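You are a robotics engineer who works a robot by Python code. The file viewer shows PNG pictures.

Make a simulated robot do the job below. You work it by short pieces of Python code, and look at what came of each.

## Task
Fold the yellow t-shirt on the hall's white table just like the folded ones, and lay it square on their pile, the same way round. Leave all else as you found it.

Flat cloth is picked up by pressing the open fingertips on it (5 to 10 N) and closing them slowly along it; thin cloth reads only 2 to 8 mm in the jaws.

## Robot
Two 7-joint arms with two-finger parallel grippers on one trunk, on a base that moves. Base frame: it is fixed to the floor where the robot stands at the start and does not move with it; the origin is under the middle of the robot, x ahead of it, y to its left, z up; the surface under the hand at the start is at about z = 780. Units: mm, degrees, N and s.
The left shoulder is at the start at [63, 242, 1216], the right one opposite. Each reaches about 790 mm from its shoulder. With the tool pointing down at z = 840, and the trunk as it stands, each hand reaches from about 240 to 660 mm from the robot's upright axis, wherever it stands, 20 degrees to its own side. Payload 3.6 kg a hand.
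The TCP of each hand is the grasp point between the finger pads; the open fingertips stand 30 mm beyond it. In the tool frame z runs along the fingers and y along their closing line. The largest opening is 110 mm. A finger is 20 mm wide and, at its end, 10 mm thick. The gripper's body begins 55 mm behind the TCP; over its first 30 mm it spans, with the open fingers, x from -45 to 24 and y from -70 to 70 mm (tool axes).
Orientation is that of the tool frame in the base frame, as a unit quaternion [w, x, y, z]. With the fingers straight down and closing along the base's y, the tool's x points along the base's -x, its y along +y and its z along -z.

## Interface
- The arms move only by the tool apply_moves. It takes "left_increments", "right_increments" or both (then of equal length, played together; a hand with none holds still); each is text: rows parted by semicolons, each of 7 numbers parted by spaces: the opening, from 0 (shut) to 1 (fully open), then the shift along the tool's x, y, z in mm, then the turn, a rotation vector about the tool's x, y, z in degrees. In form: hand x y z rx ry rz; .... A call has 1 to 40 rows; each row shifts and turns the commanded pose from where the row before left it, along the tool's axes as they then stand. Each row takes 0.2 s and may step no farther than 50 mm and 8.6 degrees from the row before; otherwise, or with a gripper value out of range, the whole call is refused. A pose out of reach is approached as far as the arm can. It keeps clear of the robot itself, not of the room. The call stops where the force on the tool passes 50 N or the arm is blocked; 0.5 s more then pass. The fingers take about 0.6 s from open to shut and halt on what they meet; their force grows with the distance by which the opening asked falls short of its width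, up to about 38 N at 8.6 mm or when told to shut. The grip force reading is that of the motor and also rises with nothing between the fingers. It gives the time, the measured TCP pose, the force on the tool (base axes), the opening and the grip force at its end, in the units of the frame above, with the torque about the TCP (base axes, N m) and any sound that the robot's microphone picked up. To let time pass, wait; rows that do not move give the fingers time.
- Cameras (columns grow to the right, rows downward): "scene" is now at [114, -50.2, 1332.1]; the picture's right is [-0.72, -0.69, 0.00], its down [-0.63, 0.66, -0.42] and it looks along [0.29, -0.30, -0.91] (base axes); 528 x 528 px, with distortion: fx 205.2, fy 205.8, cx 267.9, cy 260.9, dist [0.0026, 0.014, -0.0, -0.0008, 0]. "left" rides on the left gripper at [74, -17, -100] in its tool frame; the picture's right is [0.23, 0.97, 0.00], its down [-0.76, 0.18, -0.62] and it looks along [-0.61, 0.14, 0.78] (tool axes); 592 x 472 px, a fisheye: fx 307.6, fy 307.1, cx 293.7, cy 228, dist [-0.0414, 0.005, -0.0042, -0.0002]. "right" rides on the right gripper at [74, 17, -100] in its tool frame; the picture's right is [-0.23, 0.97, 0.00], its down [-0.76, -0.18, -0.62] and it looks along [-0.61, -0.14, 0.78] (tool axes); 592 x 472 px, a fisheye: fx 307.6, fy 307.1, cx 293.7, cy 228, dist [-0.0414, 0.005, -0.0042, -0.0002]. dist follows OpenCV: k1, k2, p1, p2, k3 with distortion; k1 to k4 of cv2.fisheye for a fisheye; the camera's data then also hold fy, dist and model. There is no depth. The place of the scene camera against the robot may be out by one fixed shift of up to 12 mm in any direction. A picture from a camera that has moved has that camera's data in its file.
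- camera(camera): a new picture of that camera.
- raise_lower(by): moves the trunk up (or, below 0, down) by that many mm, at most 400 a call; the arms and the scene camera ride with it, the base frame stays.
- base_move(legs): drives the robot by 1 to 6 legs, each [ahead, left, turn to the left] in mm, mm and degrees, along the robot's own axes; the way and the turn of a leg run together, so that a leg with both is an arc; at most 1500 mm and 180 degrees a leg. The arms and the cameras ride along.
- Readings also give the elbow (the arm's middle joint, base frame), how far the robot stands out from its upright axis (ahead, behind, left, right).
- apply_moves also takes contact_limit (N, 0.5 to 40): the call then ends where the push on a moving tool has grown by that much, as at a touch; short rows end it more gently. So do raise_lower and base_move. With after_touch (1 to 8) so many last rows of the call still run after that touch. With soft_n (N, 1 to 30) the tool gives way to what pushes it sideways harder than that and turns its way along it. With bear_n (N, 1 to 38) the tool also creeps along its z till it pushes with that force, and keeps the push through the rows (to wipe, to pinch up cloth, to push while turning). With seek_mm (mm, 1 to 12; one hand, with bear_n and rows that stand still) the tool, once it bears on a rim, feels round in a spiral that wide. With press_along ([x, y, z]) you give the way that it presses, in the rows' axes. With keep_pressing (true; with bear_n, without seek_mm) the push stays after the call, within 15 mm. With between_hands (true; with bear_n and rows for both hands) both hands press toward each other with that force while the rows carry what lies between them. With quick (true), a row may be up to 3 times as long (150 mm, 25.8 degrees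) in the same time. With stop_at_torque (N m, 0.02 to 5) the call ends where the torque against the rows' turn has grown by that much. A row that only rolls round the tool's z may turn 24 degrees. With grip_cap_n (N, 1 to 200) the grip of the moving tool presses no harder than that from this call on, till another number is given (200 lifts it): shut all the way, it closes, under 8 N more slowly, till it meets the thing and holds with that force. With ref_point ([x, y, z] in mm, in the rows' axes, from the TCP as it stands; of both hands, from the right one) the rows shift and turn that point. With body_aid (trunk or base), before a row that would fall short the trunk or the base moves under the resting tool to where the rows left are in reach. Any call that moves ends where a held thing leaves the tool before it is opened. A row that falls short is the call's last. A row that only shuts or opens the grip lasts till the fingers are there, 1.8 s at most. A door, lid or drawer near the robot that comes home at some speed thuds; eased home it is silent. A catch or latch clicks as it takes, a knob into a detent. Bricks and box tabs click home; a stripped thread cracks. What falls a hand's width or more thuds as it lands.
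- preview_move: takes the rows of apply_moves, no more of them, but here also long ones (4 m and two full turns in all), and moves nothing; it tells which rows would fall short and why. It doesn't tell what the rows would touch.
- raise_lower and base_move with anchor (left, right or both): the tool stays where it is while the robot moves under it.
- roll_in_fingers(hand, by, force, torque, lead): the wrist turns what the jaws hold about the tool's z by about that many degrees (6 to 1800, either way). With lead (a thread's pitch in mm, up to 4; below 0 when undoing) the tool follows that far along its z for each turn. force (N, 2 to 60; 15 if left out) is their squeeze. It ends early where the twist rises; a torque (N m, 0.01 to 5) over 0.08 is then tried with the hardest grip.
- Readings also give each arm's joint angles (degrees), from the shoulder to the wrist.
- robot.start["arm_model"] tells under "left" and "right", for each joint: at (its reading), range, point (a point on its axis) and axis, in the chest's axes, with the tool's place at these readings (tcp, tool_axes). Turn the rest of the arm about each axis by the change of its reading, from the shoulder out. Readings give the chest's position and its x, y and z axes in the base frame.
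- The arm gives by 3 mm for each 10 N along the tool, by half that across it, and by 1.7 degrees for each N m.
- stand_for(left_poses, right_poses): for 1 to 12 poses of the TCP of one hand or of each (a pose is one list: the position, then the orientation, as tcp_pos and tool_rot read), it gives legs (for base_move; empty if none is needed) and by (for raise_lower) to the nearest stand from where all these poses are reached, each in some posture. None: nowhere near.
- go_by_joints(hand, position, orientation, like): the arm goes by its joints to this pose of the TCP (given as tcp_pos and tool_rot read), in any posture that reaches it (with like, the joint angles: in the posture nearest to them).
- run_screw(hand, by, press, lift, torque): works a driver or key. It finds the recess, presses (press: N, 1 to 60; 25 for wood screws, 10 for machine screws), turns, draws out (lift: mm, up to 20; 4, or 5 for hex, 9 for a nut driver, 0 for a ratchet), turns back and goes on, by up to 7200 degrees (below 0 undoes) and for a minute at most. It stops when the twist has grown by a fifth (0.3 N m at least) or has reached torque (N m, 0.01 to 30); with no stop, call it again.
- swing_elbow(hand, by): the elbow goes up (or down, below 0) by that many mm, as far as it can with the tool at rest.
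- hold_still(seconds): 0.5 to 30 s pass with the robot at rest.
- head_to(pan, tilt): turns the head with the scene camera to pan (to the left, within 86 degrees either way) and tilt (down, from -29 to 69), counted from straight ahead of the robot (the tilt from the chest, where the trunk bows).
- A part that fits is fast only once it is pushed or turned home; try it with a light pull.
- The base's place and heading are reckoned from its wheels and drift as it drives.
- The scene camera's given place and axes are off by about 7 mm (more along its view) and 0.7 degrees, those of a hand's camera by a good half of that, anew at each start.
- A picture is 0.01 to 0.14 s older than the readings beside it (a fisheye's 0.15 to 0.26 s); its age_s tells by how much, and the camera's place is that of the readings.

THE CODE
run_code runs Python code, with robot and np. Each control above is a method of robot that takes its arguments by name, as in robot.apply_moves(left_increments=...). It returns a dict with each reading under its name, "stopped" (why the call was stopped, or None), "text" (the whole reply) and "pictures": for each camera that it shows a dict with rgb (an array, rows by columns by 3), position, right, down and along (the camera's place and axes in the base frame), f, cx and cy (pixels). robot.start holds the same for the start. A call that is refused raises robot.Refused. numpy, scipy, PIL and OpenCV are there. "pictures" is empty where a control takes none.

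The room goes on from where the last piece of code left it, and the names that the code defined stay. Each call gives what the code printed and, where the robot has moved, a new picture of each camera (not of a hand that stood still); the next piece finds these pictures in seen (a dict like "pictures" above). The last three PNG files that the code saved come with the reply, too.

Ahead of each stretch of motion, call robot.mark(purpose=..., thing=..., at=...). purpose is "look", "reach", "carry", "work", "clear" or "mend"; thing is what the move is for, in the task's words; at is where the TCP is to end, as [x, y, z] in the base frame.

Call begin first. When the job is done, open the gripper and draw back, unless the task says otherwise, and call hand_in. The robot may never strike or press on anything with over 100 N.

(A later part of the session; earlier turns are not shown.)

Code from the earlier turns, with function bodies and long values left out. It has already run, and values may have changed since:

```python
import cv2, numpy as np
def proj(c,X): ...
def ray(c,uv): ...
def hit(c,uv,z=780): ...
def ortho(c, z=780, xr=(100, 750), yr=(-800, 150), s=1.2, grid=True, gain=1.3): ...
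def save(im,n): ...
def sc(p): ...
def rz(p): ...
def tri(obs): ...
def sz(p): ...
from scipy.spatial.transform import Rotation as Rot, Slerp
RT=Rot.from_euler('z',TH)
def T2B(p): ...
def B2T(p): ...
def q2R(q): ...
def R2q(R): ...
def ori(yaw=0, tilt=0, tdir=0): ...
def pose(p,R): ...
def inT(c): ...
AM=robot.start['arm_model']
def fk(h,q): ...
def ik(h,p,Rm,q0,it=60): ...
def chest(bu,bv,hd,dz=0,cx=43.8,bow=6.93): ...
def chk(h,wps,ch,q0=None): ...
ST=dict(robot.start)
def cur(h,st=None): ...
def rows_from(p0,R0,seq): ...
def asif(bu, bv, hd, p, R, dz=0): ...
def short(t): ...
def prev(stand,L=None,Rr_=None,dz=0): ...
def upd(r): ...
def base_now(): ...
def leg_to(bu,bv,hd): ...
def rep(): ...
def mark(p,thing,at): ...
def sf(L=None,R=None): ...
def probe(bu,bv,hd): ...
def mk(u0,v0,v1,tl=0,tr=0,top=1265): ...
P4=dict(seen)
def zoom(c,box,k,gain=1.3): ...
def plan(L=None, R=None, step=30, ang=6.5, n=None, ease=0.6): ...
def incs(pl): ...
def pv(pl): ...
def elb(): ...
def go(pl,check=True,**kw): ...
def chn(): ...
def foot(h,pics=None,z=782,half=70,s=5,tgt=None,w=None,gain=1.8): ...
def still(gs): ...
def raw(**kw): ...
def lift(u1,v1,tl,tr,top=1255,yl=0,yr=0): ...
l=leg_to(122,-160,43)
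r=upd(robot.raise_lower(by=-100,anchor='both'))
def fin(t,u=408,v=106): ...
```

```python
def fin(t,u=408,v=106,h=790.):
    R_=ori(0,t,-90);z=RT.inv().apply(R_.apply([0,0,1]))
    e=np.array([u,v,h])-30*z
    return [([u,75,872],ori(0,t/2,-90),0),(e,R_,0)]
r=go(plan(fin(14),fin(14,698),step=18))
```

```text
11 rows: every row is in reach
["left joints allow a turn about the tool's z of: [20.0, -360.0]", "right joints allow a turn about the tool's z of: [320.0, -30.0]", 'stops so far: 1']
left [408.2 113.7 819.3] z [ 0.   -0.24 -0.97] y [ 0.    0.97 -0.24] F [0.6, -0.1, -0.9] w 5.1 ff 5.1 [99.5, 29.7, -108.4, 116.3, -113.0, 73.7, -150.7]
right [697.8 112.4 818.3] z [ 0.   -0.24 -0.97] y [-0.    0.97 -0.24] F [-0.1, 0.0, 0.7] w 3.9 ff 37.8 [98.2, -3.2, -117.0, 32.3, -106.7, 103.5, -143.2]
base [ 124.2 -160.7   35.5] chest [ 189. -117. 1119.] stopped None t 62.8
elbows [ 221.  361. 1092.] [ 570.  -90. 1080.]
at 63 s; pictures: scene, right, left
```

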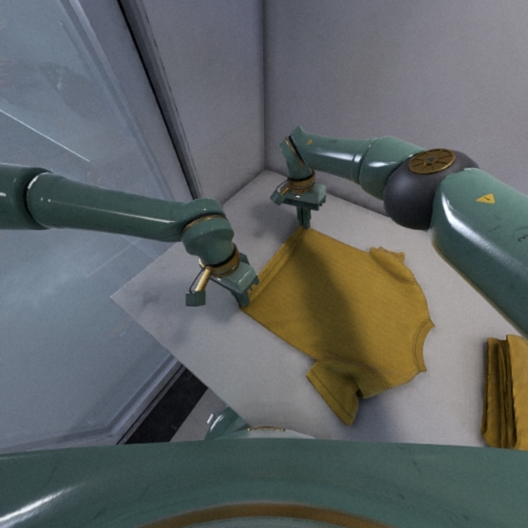

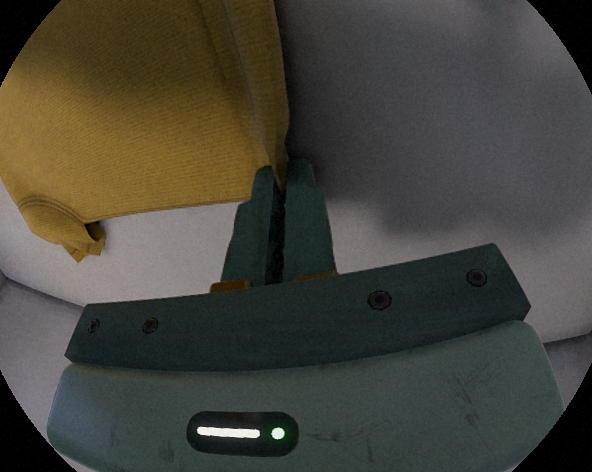

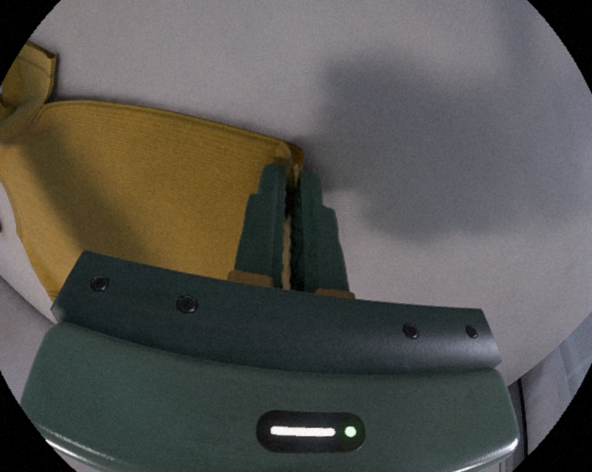

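```python
mark('clear','hem of the yellow t-shirt',[690,60,900])
pL,RL=cur('left');pR,RR=cur('right')
pl={'left':[(.5,pL,RL)]*1,'right':[(.5,pR,RR)]*1}
p2=plan([([410,104,858],ori(0,3,-90),.5),([425,55,905],ori(),.5)],[([698,104,858],ori(0,3,-90),.5),([690,55,905],ori(),.5)],step=20)
for h in pl: pl[h]+= [(.5,p,R) for g,p,R in p2[h]]
r=go(pl)
```

```text
8 rows: every row is in reach
["left joints allow a turn about the tool's z of: [30.0, -340.0]", "right joints allow a turn about the tool's z of: [320.0, -50.0]", 'stops so far: 1']
left [425.7  54.9 904.9] z [-0.01 -0.01 -1.  ] y [ 0.    1.   -0.01] F [0.3, 0.0, -0.2] w 55.4 ff 0.2 [113.2, 12.6, -103.8, 116.8, -111.4, 89.5, -139.3]
right [689.5  54.4 905.5] z [-0.  0. -1.] y [0. 1. 0.] F [0.1, 0.4, 0.6] w 54.6 ff 0.0 [111.3, 25.9, -108.0, 79.9, -107.0, 92.7, -120.8]
base [ 124.2 -160.7   35.5] chest [ 189. -117. 1119.] stopped None t 65.3
elbows [ 292.  301. 1167.] [ 645. -227. 1152.]
at 65 s; pictures: scene, right, left
```

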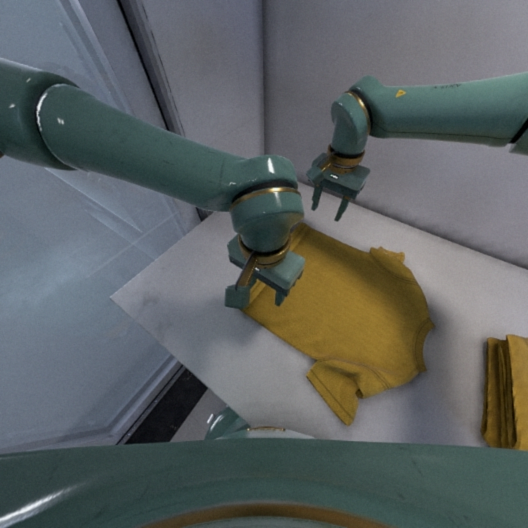

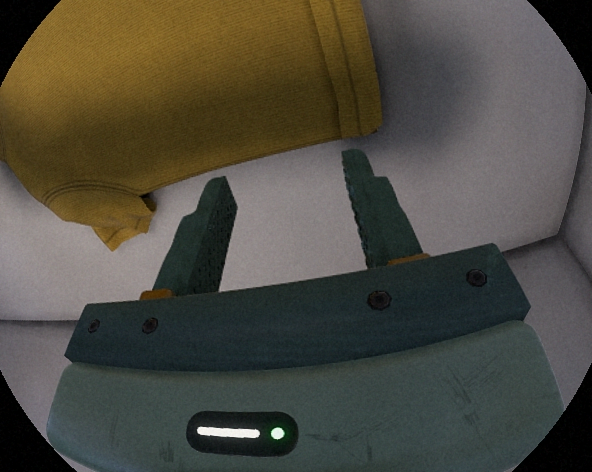

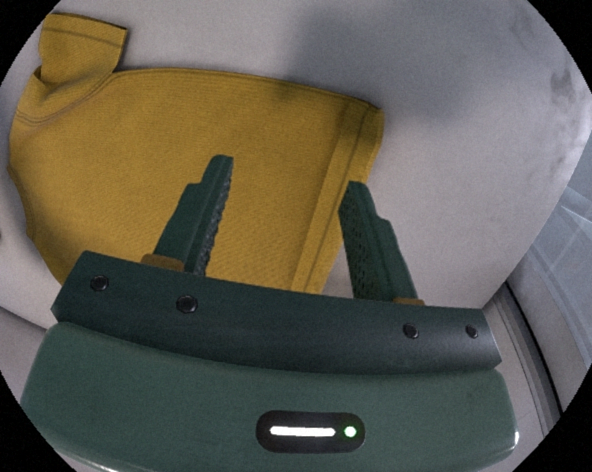

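```python
P7=dict(seen)
save(ortho(inT(seen['scene']),z=782,xr=(280,860),yr=(-420,200),s=1.8,gain=1.6),'a.png')
save(ortho(inT(seen['left']),z=782,xr=(300,600),yr=(-330,170),s=2.4,gain=1.7),'b.png')
save(ortho(inT(seen['right']),z=782,xr=(560,860),yr=(-330,170),s=2.4,gain=1.9),'c.png')
```

```text
at 65 s; pictures: a.png, b.png, c.png
```

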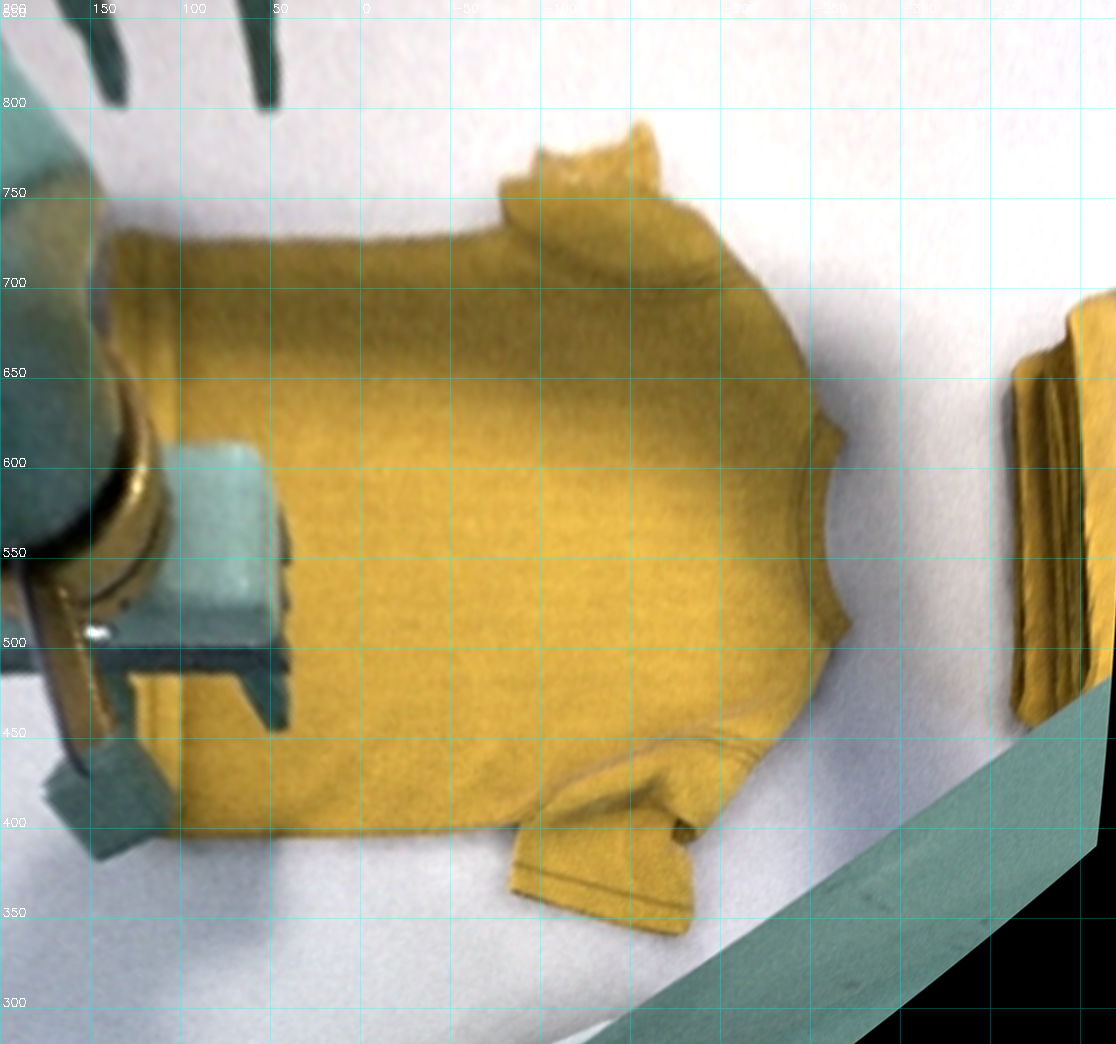

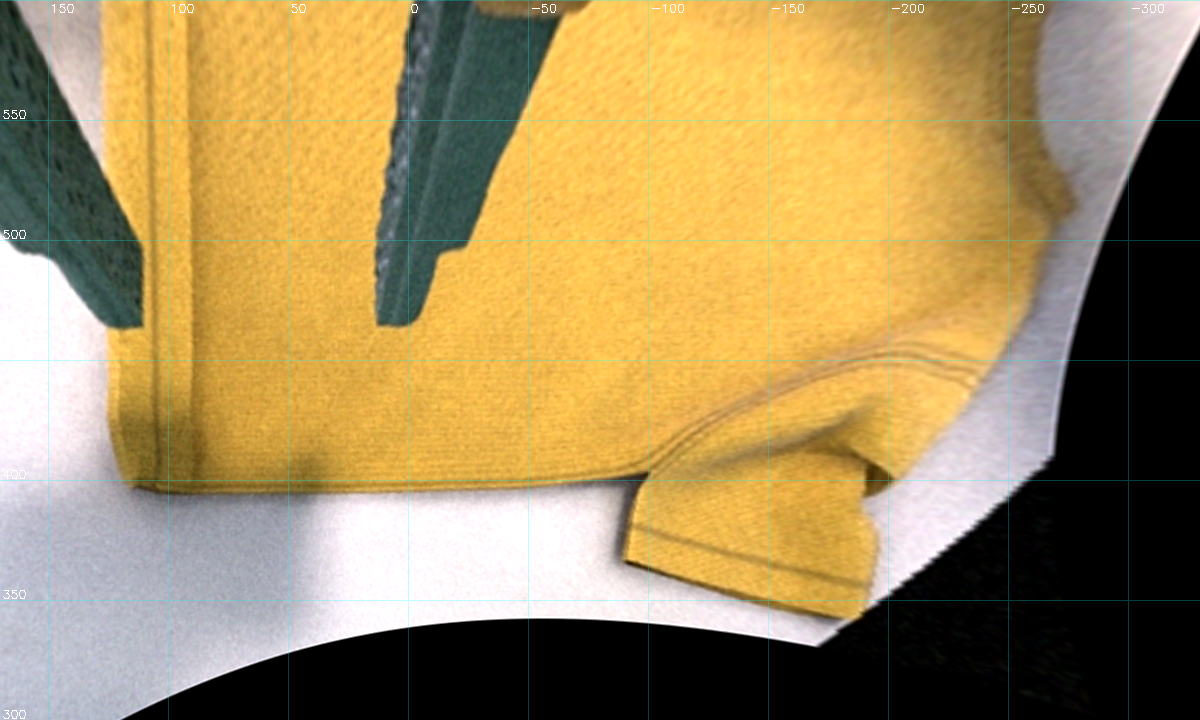

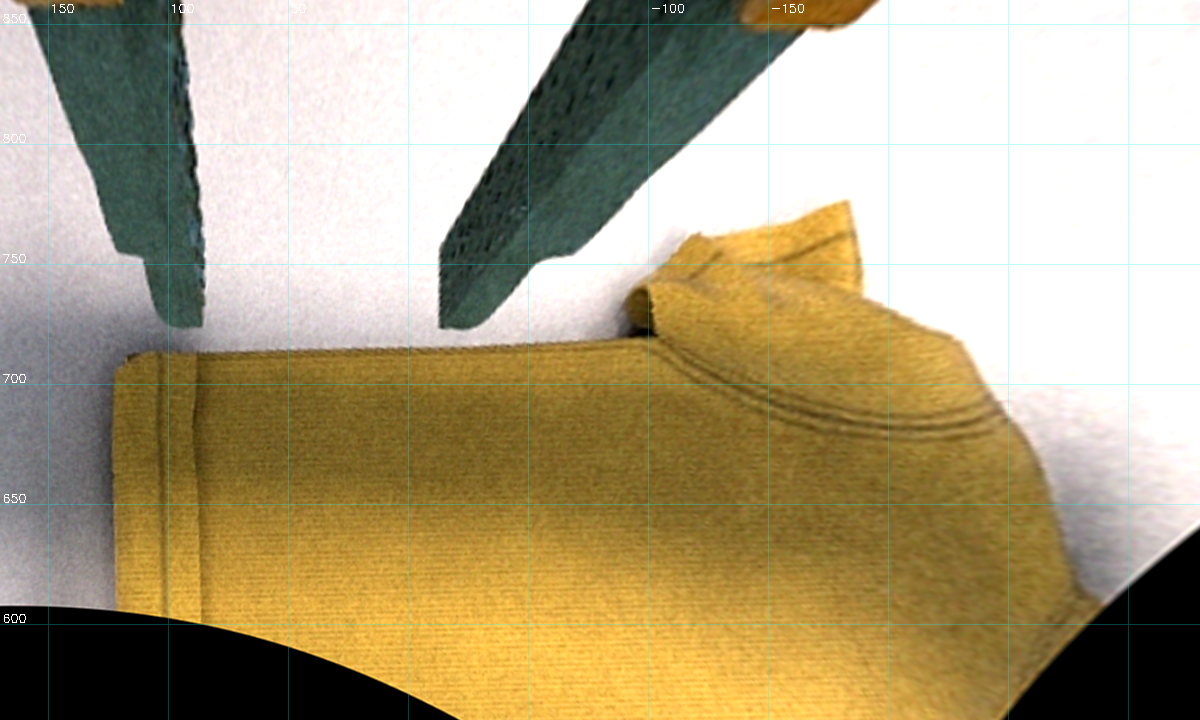

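```python
save(zoom(P7['right'],(30,160,180,270),7,2.0),'a.png')
save(zoom(P7['left'],(0,0,160,140),6,2.0),'b.png')
save(np.hstack([zoom(P7['left'],(290,80,400,220),5,2.0),zoom(P7['right'],(290,10,400,150),5,2.0)]),'c.png')
```

```text
at 65 s; pictures: a.png, b.png, c.png
```

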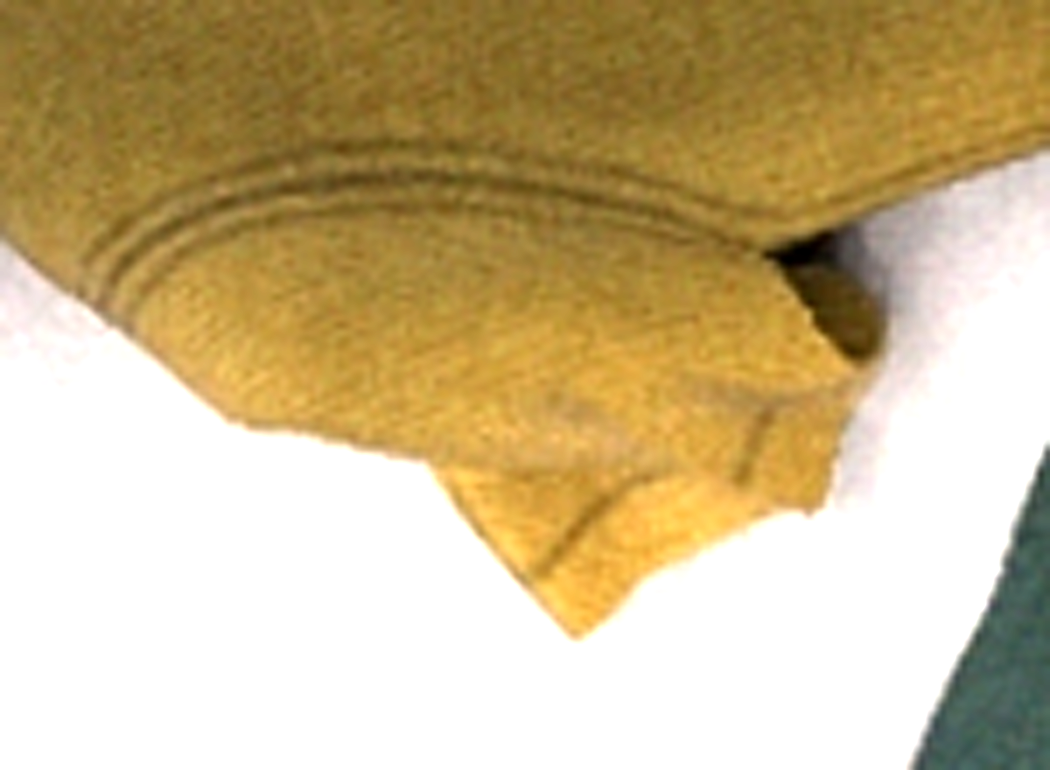

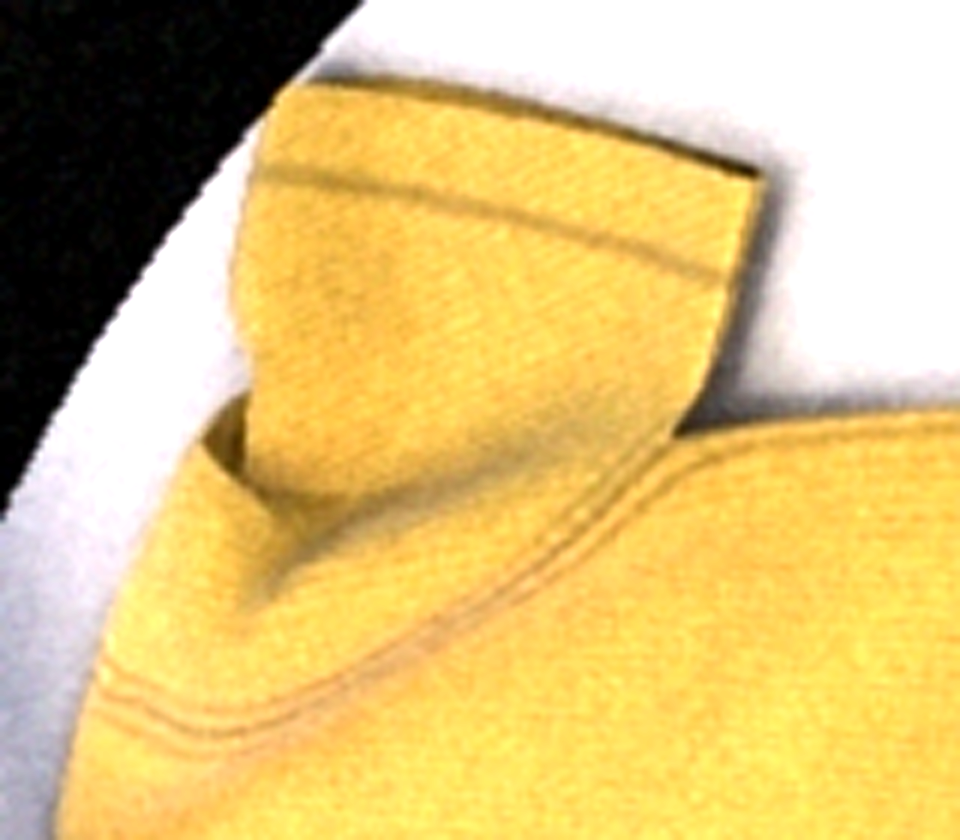

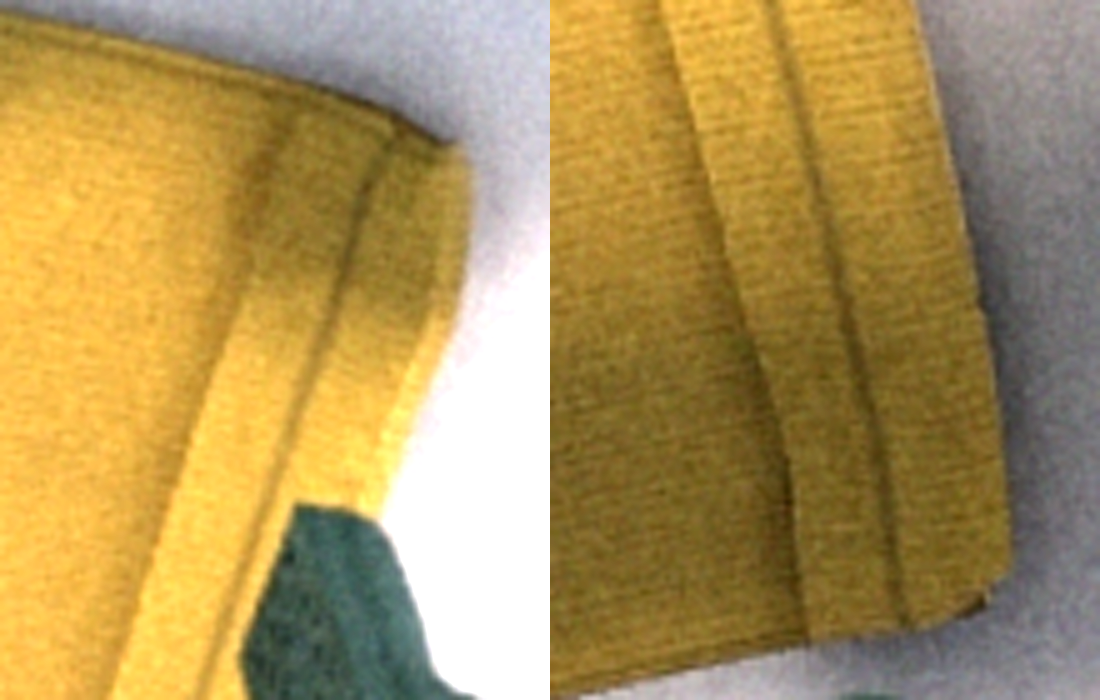

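```python
def follow(h,seq,q0=None,ch=None):
    ch=ch or chn();q=np.array(ST[h+'_joint angles'] if q0 is None else q0,float);rg=np.array(AM[h]['range']);E=[]
    for g,p,R in seq:
        pt_=ch[1].T@(T2B(p)-ch[0]);Rm=ch[1].T@R.as_matrix()
        for k in range(6):
            x,Rc,ax,pt=fk(h,q)
            e=np.r_[(pt_-x)/300,Rot.from_matrix(Rm@Rc.T).as_rotvec()]
            J=np.r_[np.cross(ax,x-pt).T/300,ax.T]
            q=np.clip(q+np.degrees(J.T@np.linalg.solve(J@J.T+1e-4*np.eye(6),e)),rg[:,0],rg[:,1])
        E.append(B2T(ch[1]@fk(h,q)[3][3]+ch[0]))
    return np.array(E),q
# check against the last move, backwards
pl=plan([([410,104,858],ori(0,3,-90),.5),([408,113.7,819],ori(0,14,-90),.5)]);E,q=follow('left',pl['left']);print(E[-1].round(),q.round())
for yaw in(0,90):
    pl=plan([([470,62,813],ori(yaw),1),([470,140,813],ori(yaw),1)]);E,q=follow('left',pl['left']);print(yaw,E[::3,1].round(),E[-1].round(),q.round());pv(pl)
pv(plan(R=[([640,62,813],ori(-90),1),([640,140,813],ori(-90),1)]))
c=inT(P7['scene']);print(hit(c,[(111,295),(215,208),(267,169)],780).round())
print(tri([(c,(201,222)),(inT(P4['scene']),(133,259))]),tri([(c,(188,366)),(inT(P4['scene']),(165,393))]))
```

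```text
[ 221.  362. 1092.] [ 100.   30. -109.  116. -112.   73. -151.]
0 [298. 281. 314.] [ 276.  323. 1115.] [ 105.   17. -113.  102. -115.   80. -153.]
8 rows: every row is in reach
90 [301. 298. 294. 290. 289. 291. 324.] [ 263.  330. 1072.] [  95.   20. -102.  102. -127.   92.  -69.]
20 rows: every row is in reach
20 rows: every row is in reach
[[243. 393. 780.]
 [622. 407. 780.]
 [912. 399. 780.]]
(array([595.73468298, 478.4355691 , 697.16089054]), [np.float64(0.2), np.float64(0.2)]) (array([216.19494116, 243.56318871, 437.13869414]), [np.float64(1.0), np.float64(1.1)])
at 65 s; pictures: scene
```

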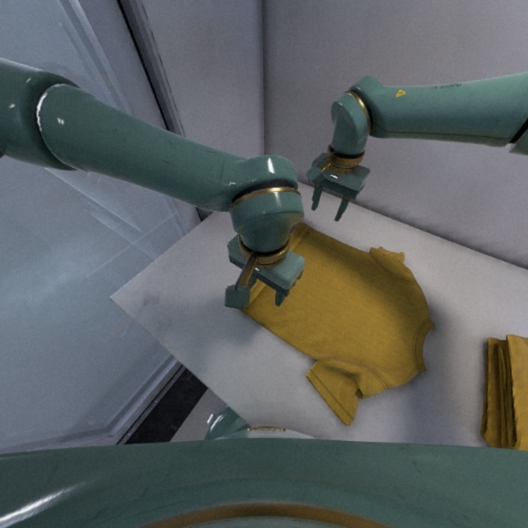

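```python
mark('mend','turned-back hem of the yellow t-shirt',[640,140,812])
r=go(plan([([455,56,860],ori(62),.85),([470,58,815],ori(90),1)],[([662,56,860],ori(-62),.85),([642,58,815],ori(-90),1)],step=20,ang=7,ease=.4))
if r: r=raw(left_increments=still([1]*4),right_increments=still([1]*4),bear_n=3)
```

```text
15 rows: every row is in reach
["left joints allow a turn about the tool's z of: [120.0, -250.0]", "right joints allow a turn about the tool's z of: [210.0, -150.0]", 'stops so far: 1']
left [469.9  57.9 815. ] z [ 0.  0. -1.] y [-1.    0.01 -0.  ] F [-0.1, 0.2, -0.3] w 110.0 ff 0.1 [94.3, 9.2, -101.6, 102.8, -129.8, 95.2, -58.9]
right [642.7  58.6 815.3] z [ 0. -0. -1.] y [1. 0. 0.] F [0.1, 0.4, 0.2] w 107.6 ff 0.1 [96.0, 25.2, -100.4, 85.2, -122.1, 91.4, -21.0]
base [ 124.2 -160.7   35.5] chest [ 189. -117. 1118.] stopped None t 69.2
elbows [ 304.  287. 1064.] [ 644. -222. 1076.]
['stops so far: 1']
left [470.1  57.9 811. ] z [ 0.  0. -1.] y [-1.    0.01 -0.  ] F [-0.2, 0.2, -0.2] w 110.0 ff 0.1 [93.9, 9.1, -101.9, 102.5, -130.1, 94.8, -58.8]
right [642.4  57.9 811.4] z [ 0. -0. -1.] y [1. 0. 0.] F [0.6, 0.0, 1.4] w 107.6 ff 0.0 [95.5, 25.2, -100.5, 85.0, -122.3, 91.0, -20.8]
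base [ 124.2 -160.7   35.5] chest [ 189. -117. 1118.] stopped None t 70.5
at 71 s; pictures: scene, right, left
```

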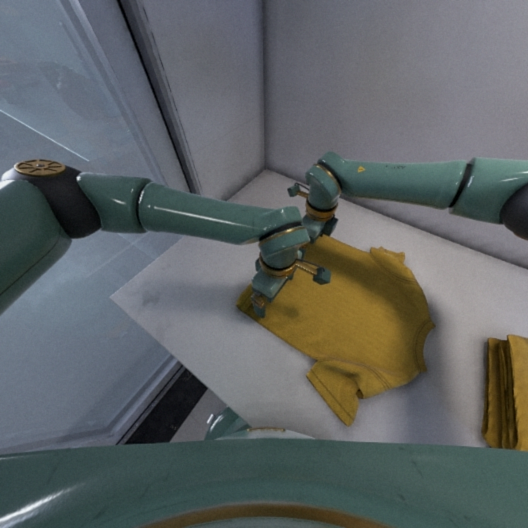

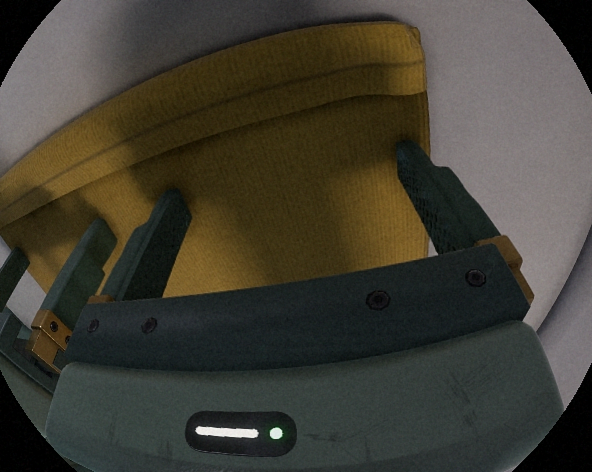

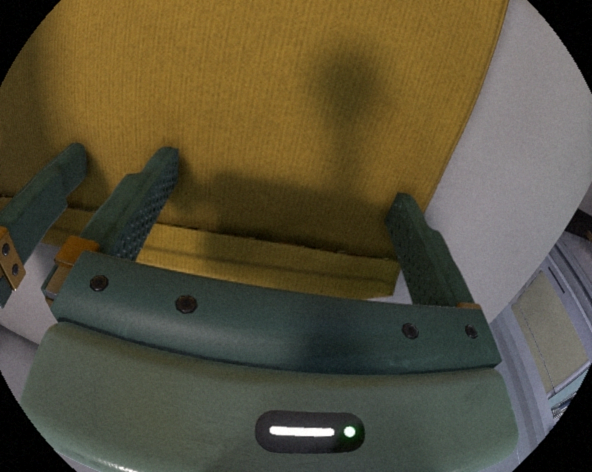

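```python
r=go(plan([([470,70,811.6],ori(90),1),([470,140,811.6],ori(90),1)],[([642,70,813.4],ori(-90),1),([642,140,813.4],ori(-90),1)],step=9,ease=.3))
```

```text
11 rows: every row is in reach
["left joints allow a turn about the tool's z of: [110.0, -260.0]", "right joints allow a turn about the tool's z of: [220.0, -140.0]", 'stops so far: 1']
left [469.4 139.9 812. ] z [ 0.  0. -1.] y [-1. -0. -0.] F [0.1, -0.3, -0.6] w 110.0 ff 0.0 [95.9, 20.0, -102.9, 102.3, -126.9, 91.8, -68.3]
right [642.4 140.2 812.6] z [-0. -0. -1.] y [ 1.   -0.01 -0.  ] F [-0.2, -0.1, 0.0] w 107.6 ff 0.1 [95.0, 8.4, -99.8, 61.1, -118.8, 92.2, -28.5]
base [ 124.2 -160.7   35.5] chest [ 189. -117. 1118.] stopped None t 73.2
elbows [ 263.  330. 1073.] [ 606. -139. 1069.]
at 73 s; pictures: scene, right, left
```

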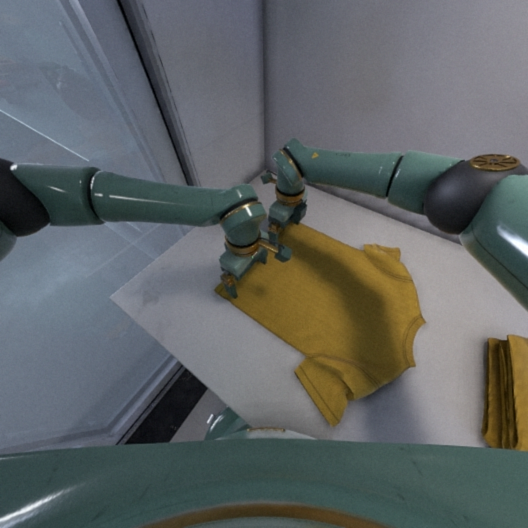

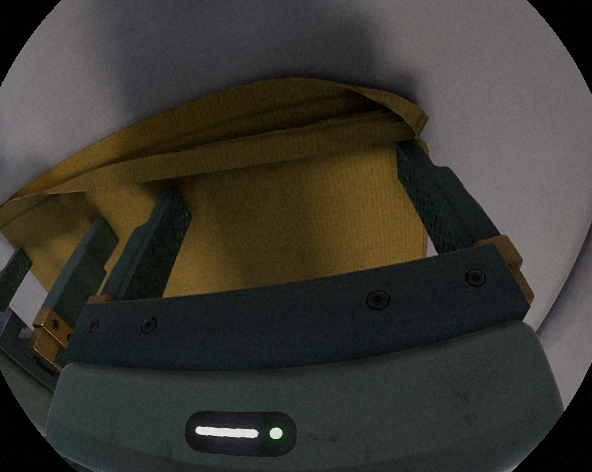

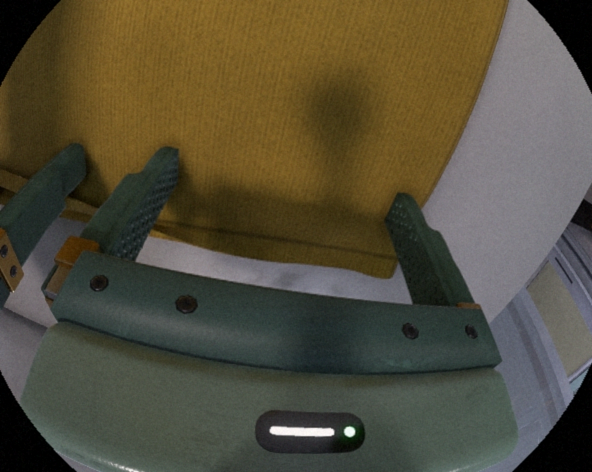

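```python
P8=dict(seen)
save(zoom(seen['right'],(0,50,460,260),2.8,2.3),'a.png')
save(ortho(inT(seen['scene']),z=782,xr=(280,860),yr=(-400,260),s=1.7,gain=1.6),'b.png')
save(np.hstack([ortho(inT(seen['right']),z=782,xr=(380,760),yr=(90,260),s=2.6,gain=2.3),ortho(inT(seen['left']),z=782,xr=(380,760),yr=(90,260),s=2.6,gain=2)]),'c.png')
```

```text
at 73 s; pictures: a.png, b.png, c.png
```

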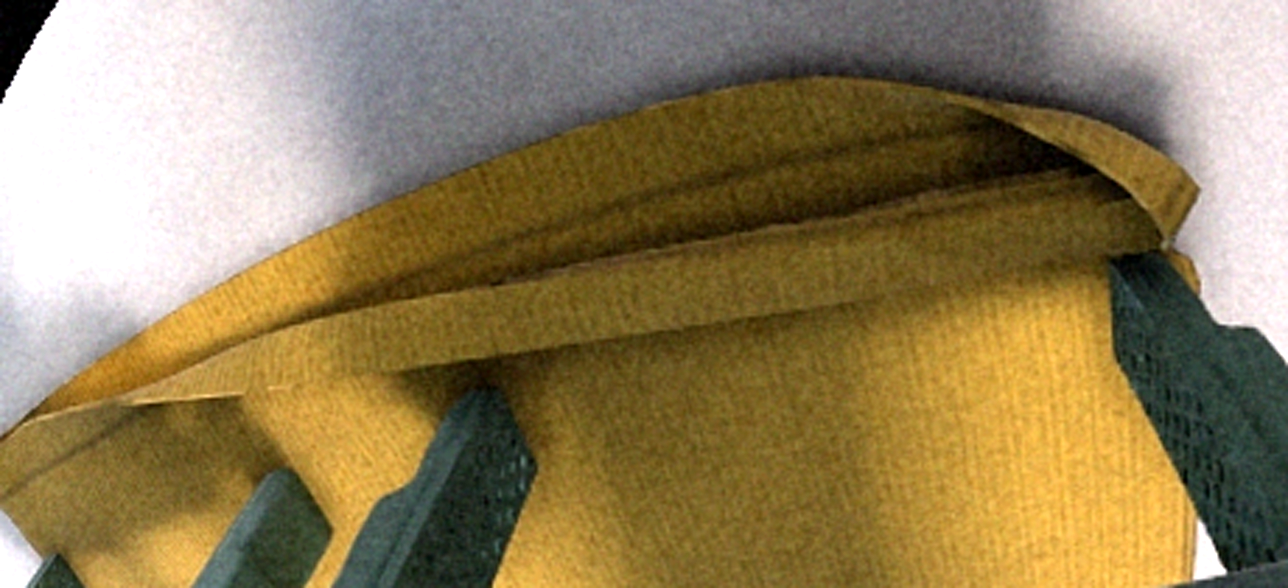

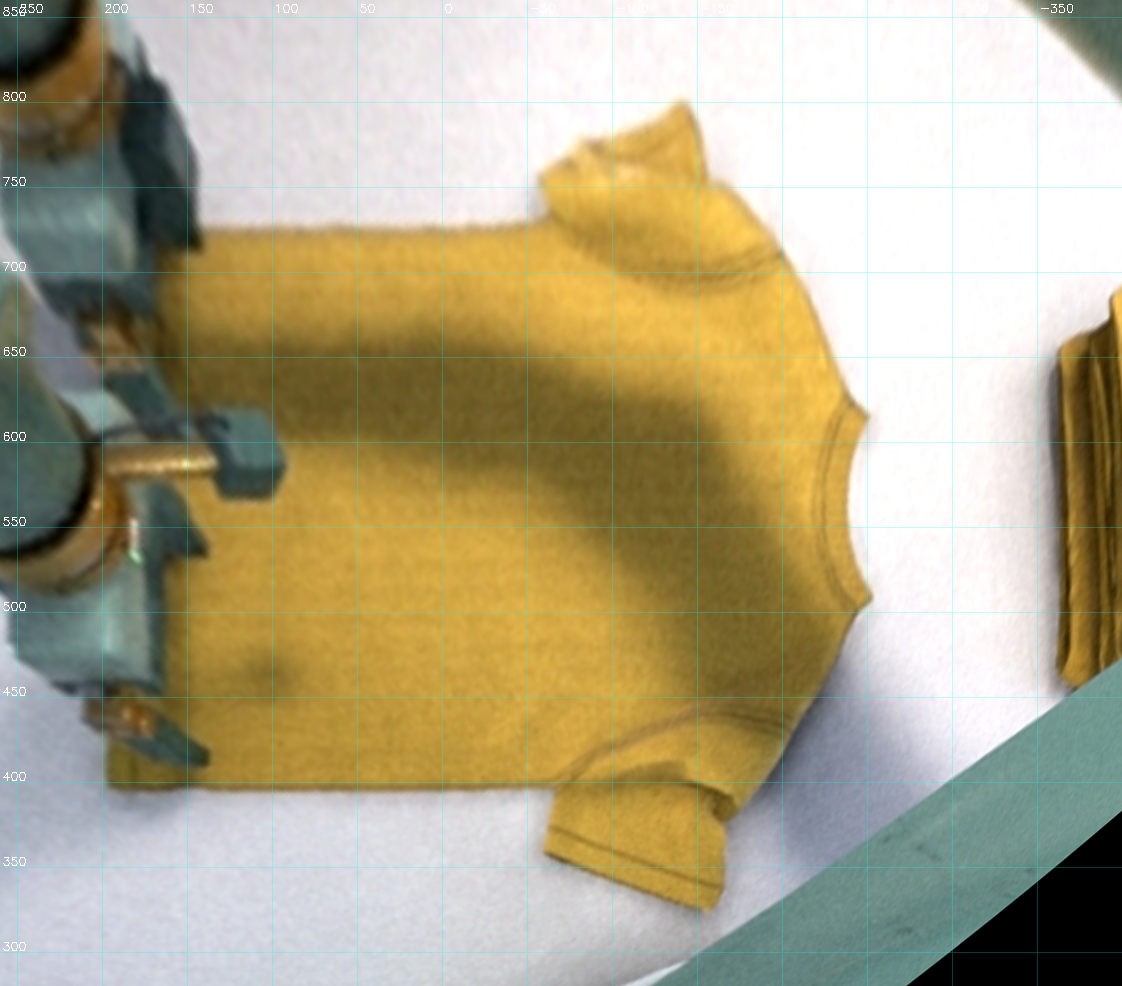

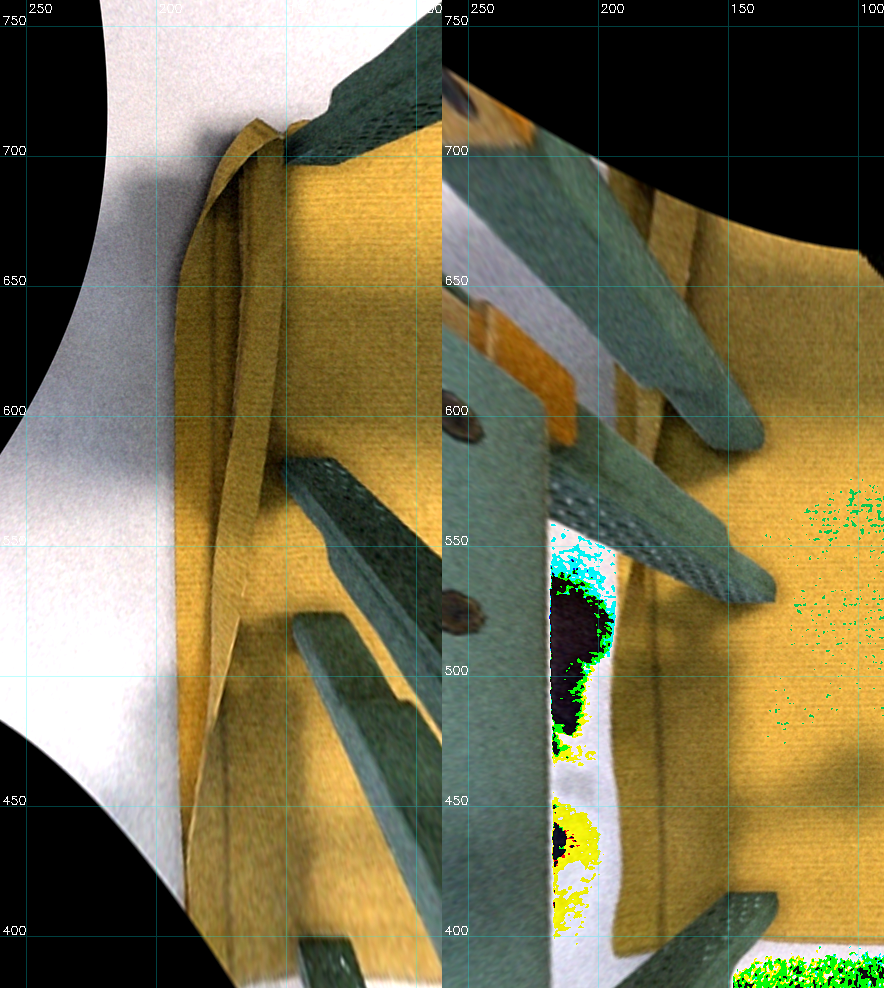

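```python
r=go(plan([([470,141,809],ori(90),1),([470,141,809],ori(90),1)],[([643,146,813.2],ori(-90),1),([645,200,813.2],ori(-90),1)],step=8,ease=.3))
save(zoom(seen['right'],(0,50,460,300),2.5,2.3),'a.png')
```

```text
9 rows: every row is in reach
["left joints allow a turn about the tool's z of: [110.0, -260.0]", "right joints allow a turn about the tool's z of: [220.0, -130.0]", 'stops so far: 1']
left [469.4 141.1 809.9] z [ 0. -0. -1.] y [-1. -0. -0.] F [-0.9, 0.4, 2.6] w 110.0 ff 0.1 [95.5, 20.3, -102.7, 102.2, -126.9, 91.2, -68.5]
right [644.3 199.4 813.3] z [ 0.  0. -1.] y [1. 0. 0.] F [0.0, 0.0, -0.1] w 107.6 ff 0.0 [93.3, -9.6, -99.6, 29.2, -115.4, 93.3, -43.4]
base [ 124.2 -160.7   35.5] chest [ 188. -117. 1118.] stopped None t 75.9
elbows [ 262.  331. 1071.] [ 540.  -66. 1061.]
at 76 s; pictures: scene, right, a.png
```

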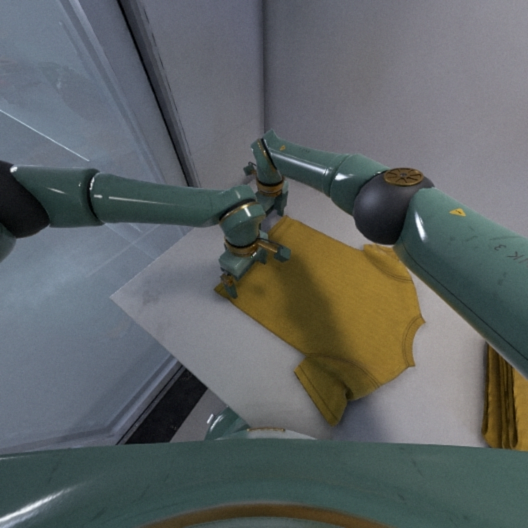

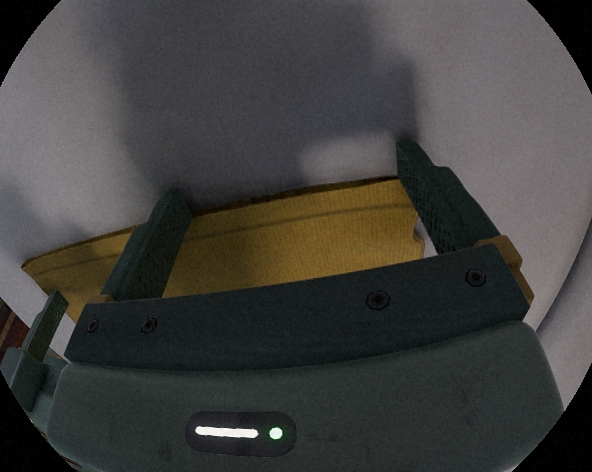

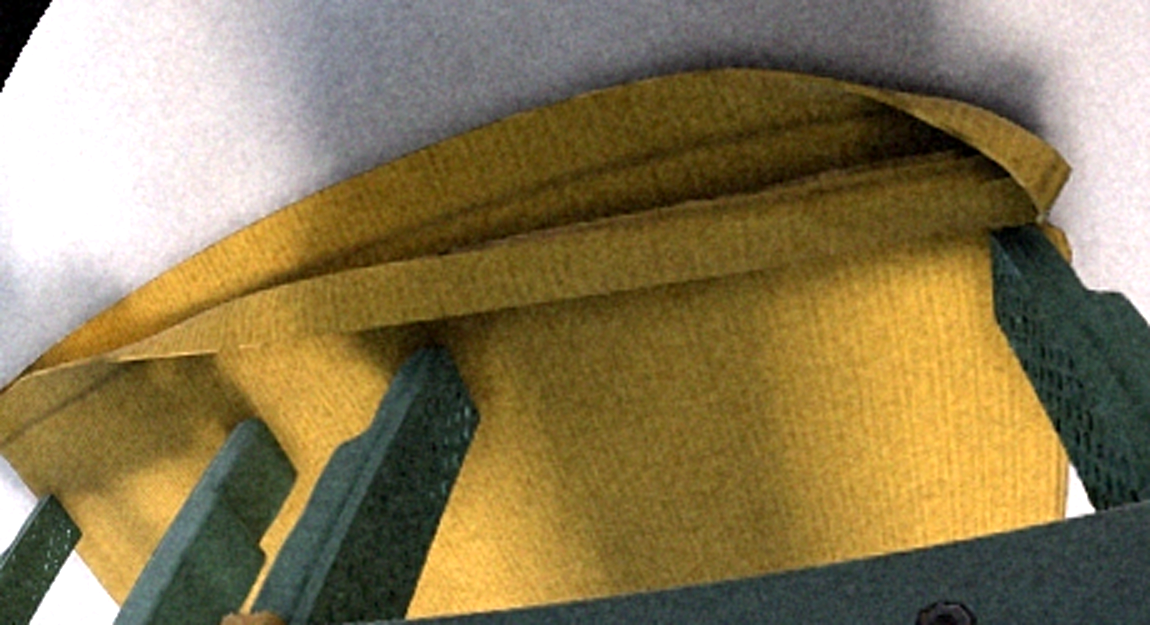

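```python
mark('clear','hem of the yellow t-shirt',[655,160,880])
r=go(plan([([470,141,835],ori(90),.9),([490,135,880],ori(90),.6)],[([645,199,835],ori(-90),.9),([660,160,880],ori(-85),.6)],step=25))
mark('reach','far sleeve and far hem corner of the yellow t-shirt',[778,-135,810])
l=leg_to(126,-150,15);print(l)
r=upd(robot.base_move(legs=[l]));print(r['text'][-120:]);rep();elb()
```

```text
5 rows: every row is in reach
["left joints allow a turn about the tool's z of: [100.0, -270.0]", "right joints allow a turn about the tool's z of: [230.0, -130.0]", 'stops so far: 1']
left [490.4 134.8 878.8] z [-0.01 -0.   -1.  ] y [-1.   -0.    0.01] F [0.0, 0.2, -0.9] w 65.9 ff 0.1 [103.3, 17.7, -99.1, 100.0, -120.2, 97.5, -72.5]
right [660.9 160.6 880.2] z [ 0.    0.01 -1.  ] y [1.   0.09 0.  ] F [0.1, 0.4, 0.5] w 65.5 ff 0.1 [102.1, 5.1, -99.5, 53.7, -114.6, 98.1, -41.6]
base [ 124.2 -160.7   35.5] chest [ 189. -117. 1118.] stopped None t 77.4
elbows [ 276.  323. 1114.] [ 598. -121. 1108.]
[6.2, 9.0, -20.5]
.966, -0.142, -0.2161], [0.1455, 0.9894, 0.0003], [0.2138, -0.0318, 0.9764]]
head pan, tilt: [0.0, 55.0]
stops so far: 1
left [574.4  -4.8 878.7] z [-0. -0. -1.] y [-0.94  0.35  0.  ] F [0.1, 0.2, -0.4] w 65.9 ff 0.0 [103.3, 17.7, -99.1, 100.0, -120.2, 97.4, -72.4]
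right [742.8 -41.6 879.9] z [ 0.  0. -1.] y [ 0.96 -0.27 -0.  ] F [-0.1, 0.0, 0.3] w 65.5 ff 0.1 [102.0, 5.0, -99.5, 53.5, -114.6, 98.2, -41.7]
base [ 125.  -152.1   14.3] chest [ 203. -132. 1118.] stopped None t 79.1
elbows [ 441.  248. 1114.] [ 584. -283. 1107.]
at 79 s; pictures: scene, right, left
```

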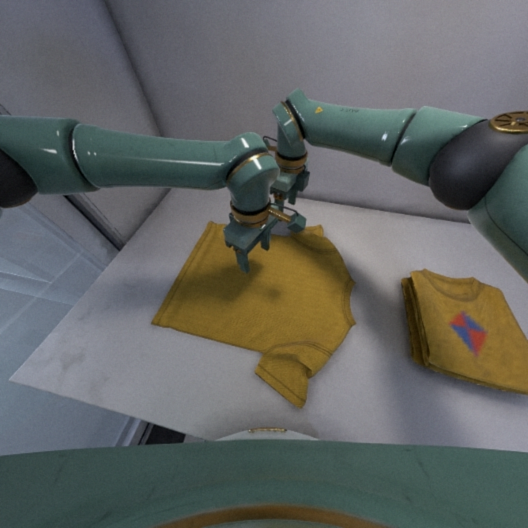

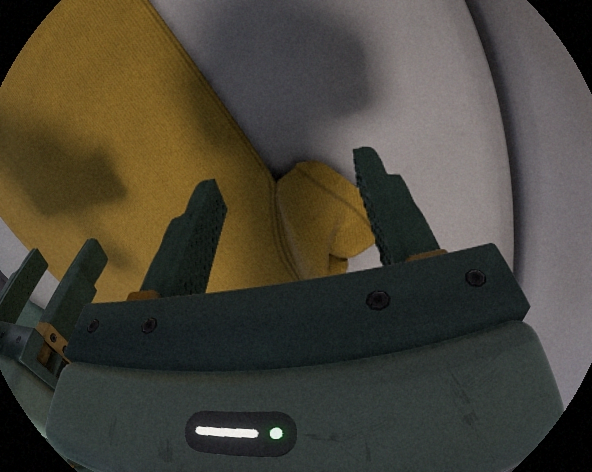

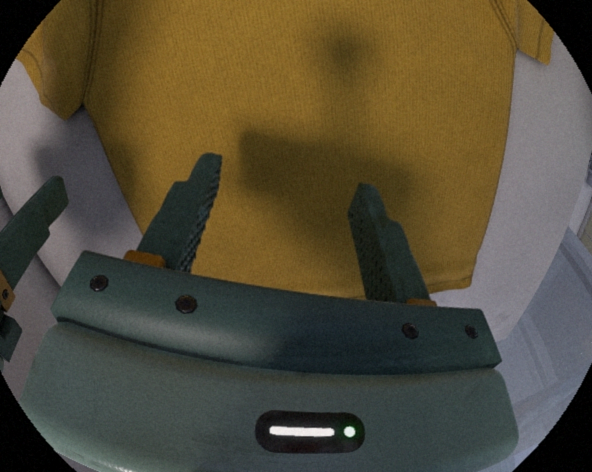

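```python
def ortho(c,z=780,xr=(100,750),yr=(-800,150),s=1.2,grid=True,gain=1.3,gs=50):
    H=int((xr[1]-xr[0])*s);W_=int((yr[1]-yr[0])*s)
    xs=xr[1]-np.arange(H)/s; ys=yr[1]-np.arange(W_)/s
    X,Y=np.meshgrid(xs,ys,indexing='ij')
    uv=proj(c,np.stack([X,Y,np.full_like(X,z)],-1)).astype(np.float32)
    im=cv2.remap(np.ascontiguousarray(c['rgb']),uv[...,0],uv[...,1],cv2.INTER_CUBIC)
    im=np.clip(im*float(gain),0,255).astype(np.uint8)
    if grid:
        o=im.copy();gx=range(int(np.ceil(xr[0]/gs)*gs),int(xr[1])+1,gs);gy=range(int(np.ceil(yr[0]/gs)*gs),int(yr[1])+1,gs)
        for x in gx: r=int(round((xr[1]-x)*s)); cv2.line(o,(0,r),(W_,r),(0,120,255),1)
        for y in gy: r=int(round((yr[1]-y)*s)); cv2.line(o,(r,0),(r,H),(0,120,255),1)
        im=cv2.addWeighted(o,.3,im,.7,0)
        for x in gx: r=int(round((xr[1]-x)*s)); cv2.putText(im,str(x),(2,r-2),0,.4,(0,0,255),1)
        for y in gy: r=int(round((yr[1]-y)*s)); cv2.putText(im,str(y),(r+2,12),0,.4,(0,0,255),1)
    return im
P9=dict(seen)
save(ortho(inT(seen['scene']),z=782,xr=(280,860),yr=(-400,260),s=1.7,gain=1.6),'a.png')
save(ortho(inT(seen['right']),z=783,xr=(670,850),yr=(-210,-10),s=5,gain=2.0,gs=20),'b.png')
save(ortho(inT(seen['left']),z=782,xr=(330,830),yr=(-200,230),s=2,gain=1.9),'c.png')
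```

```text
at 79 s; pictures: a.png, b.png, c.png
```

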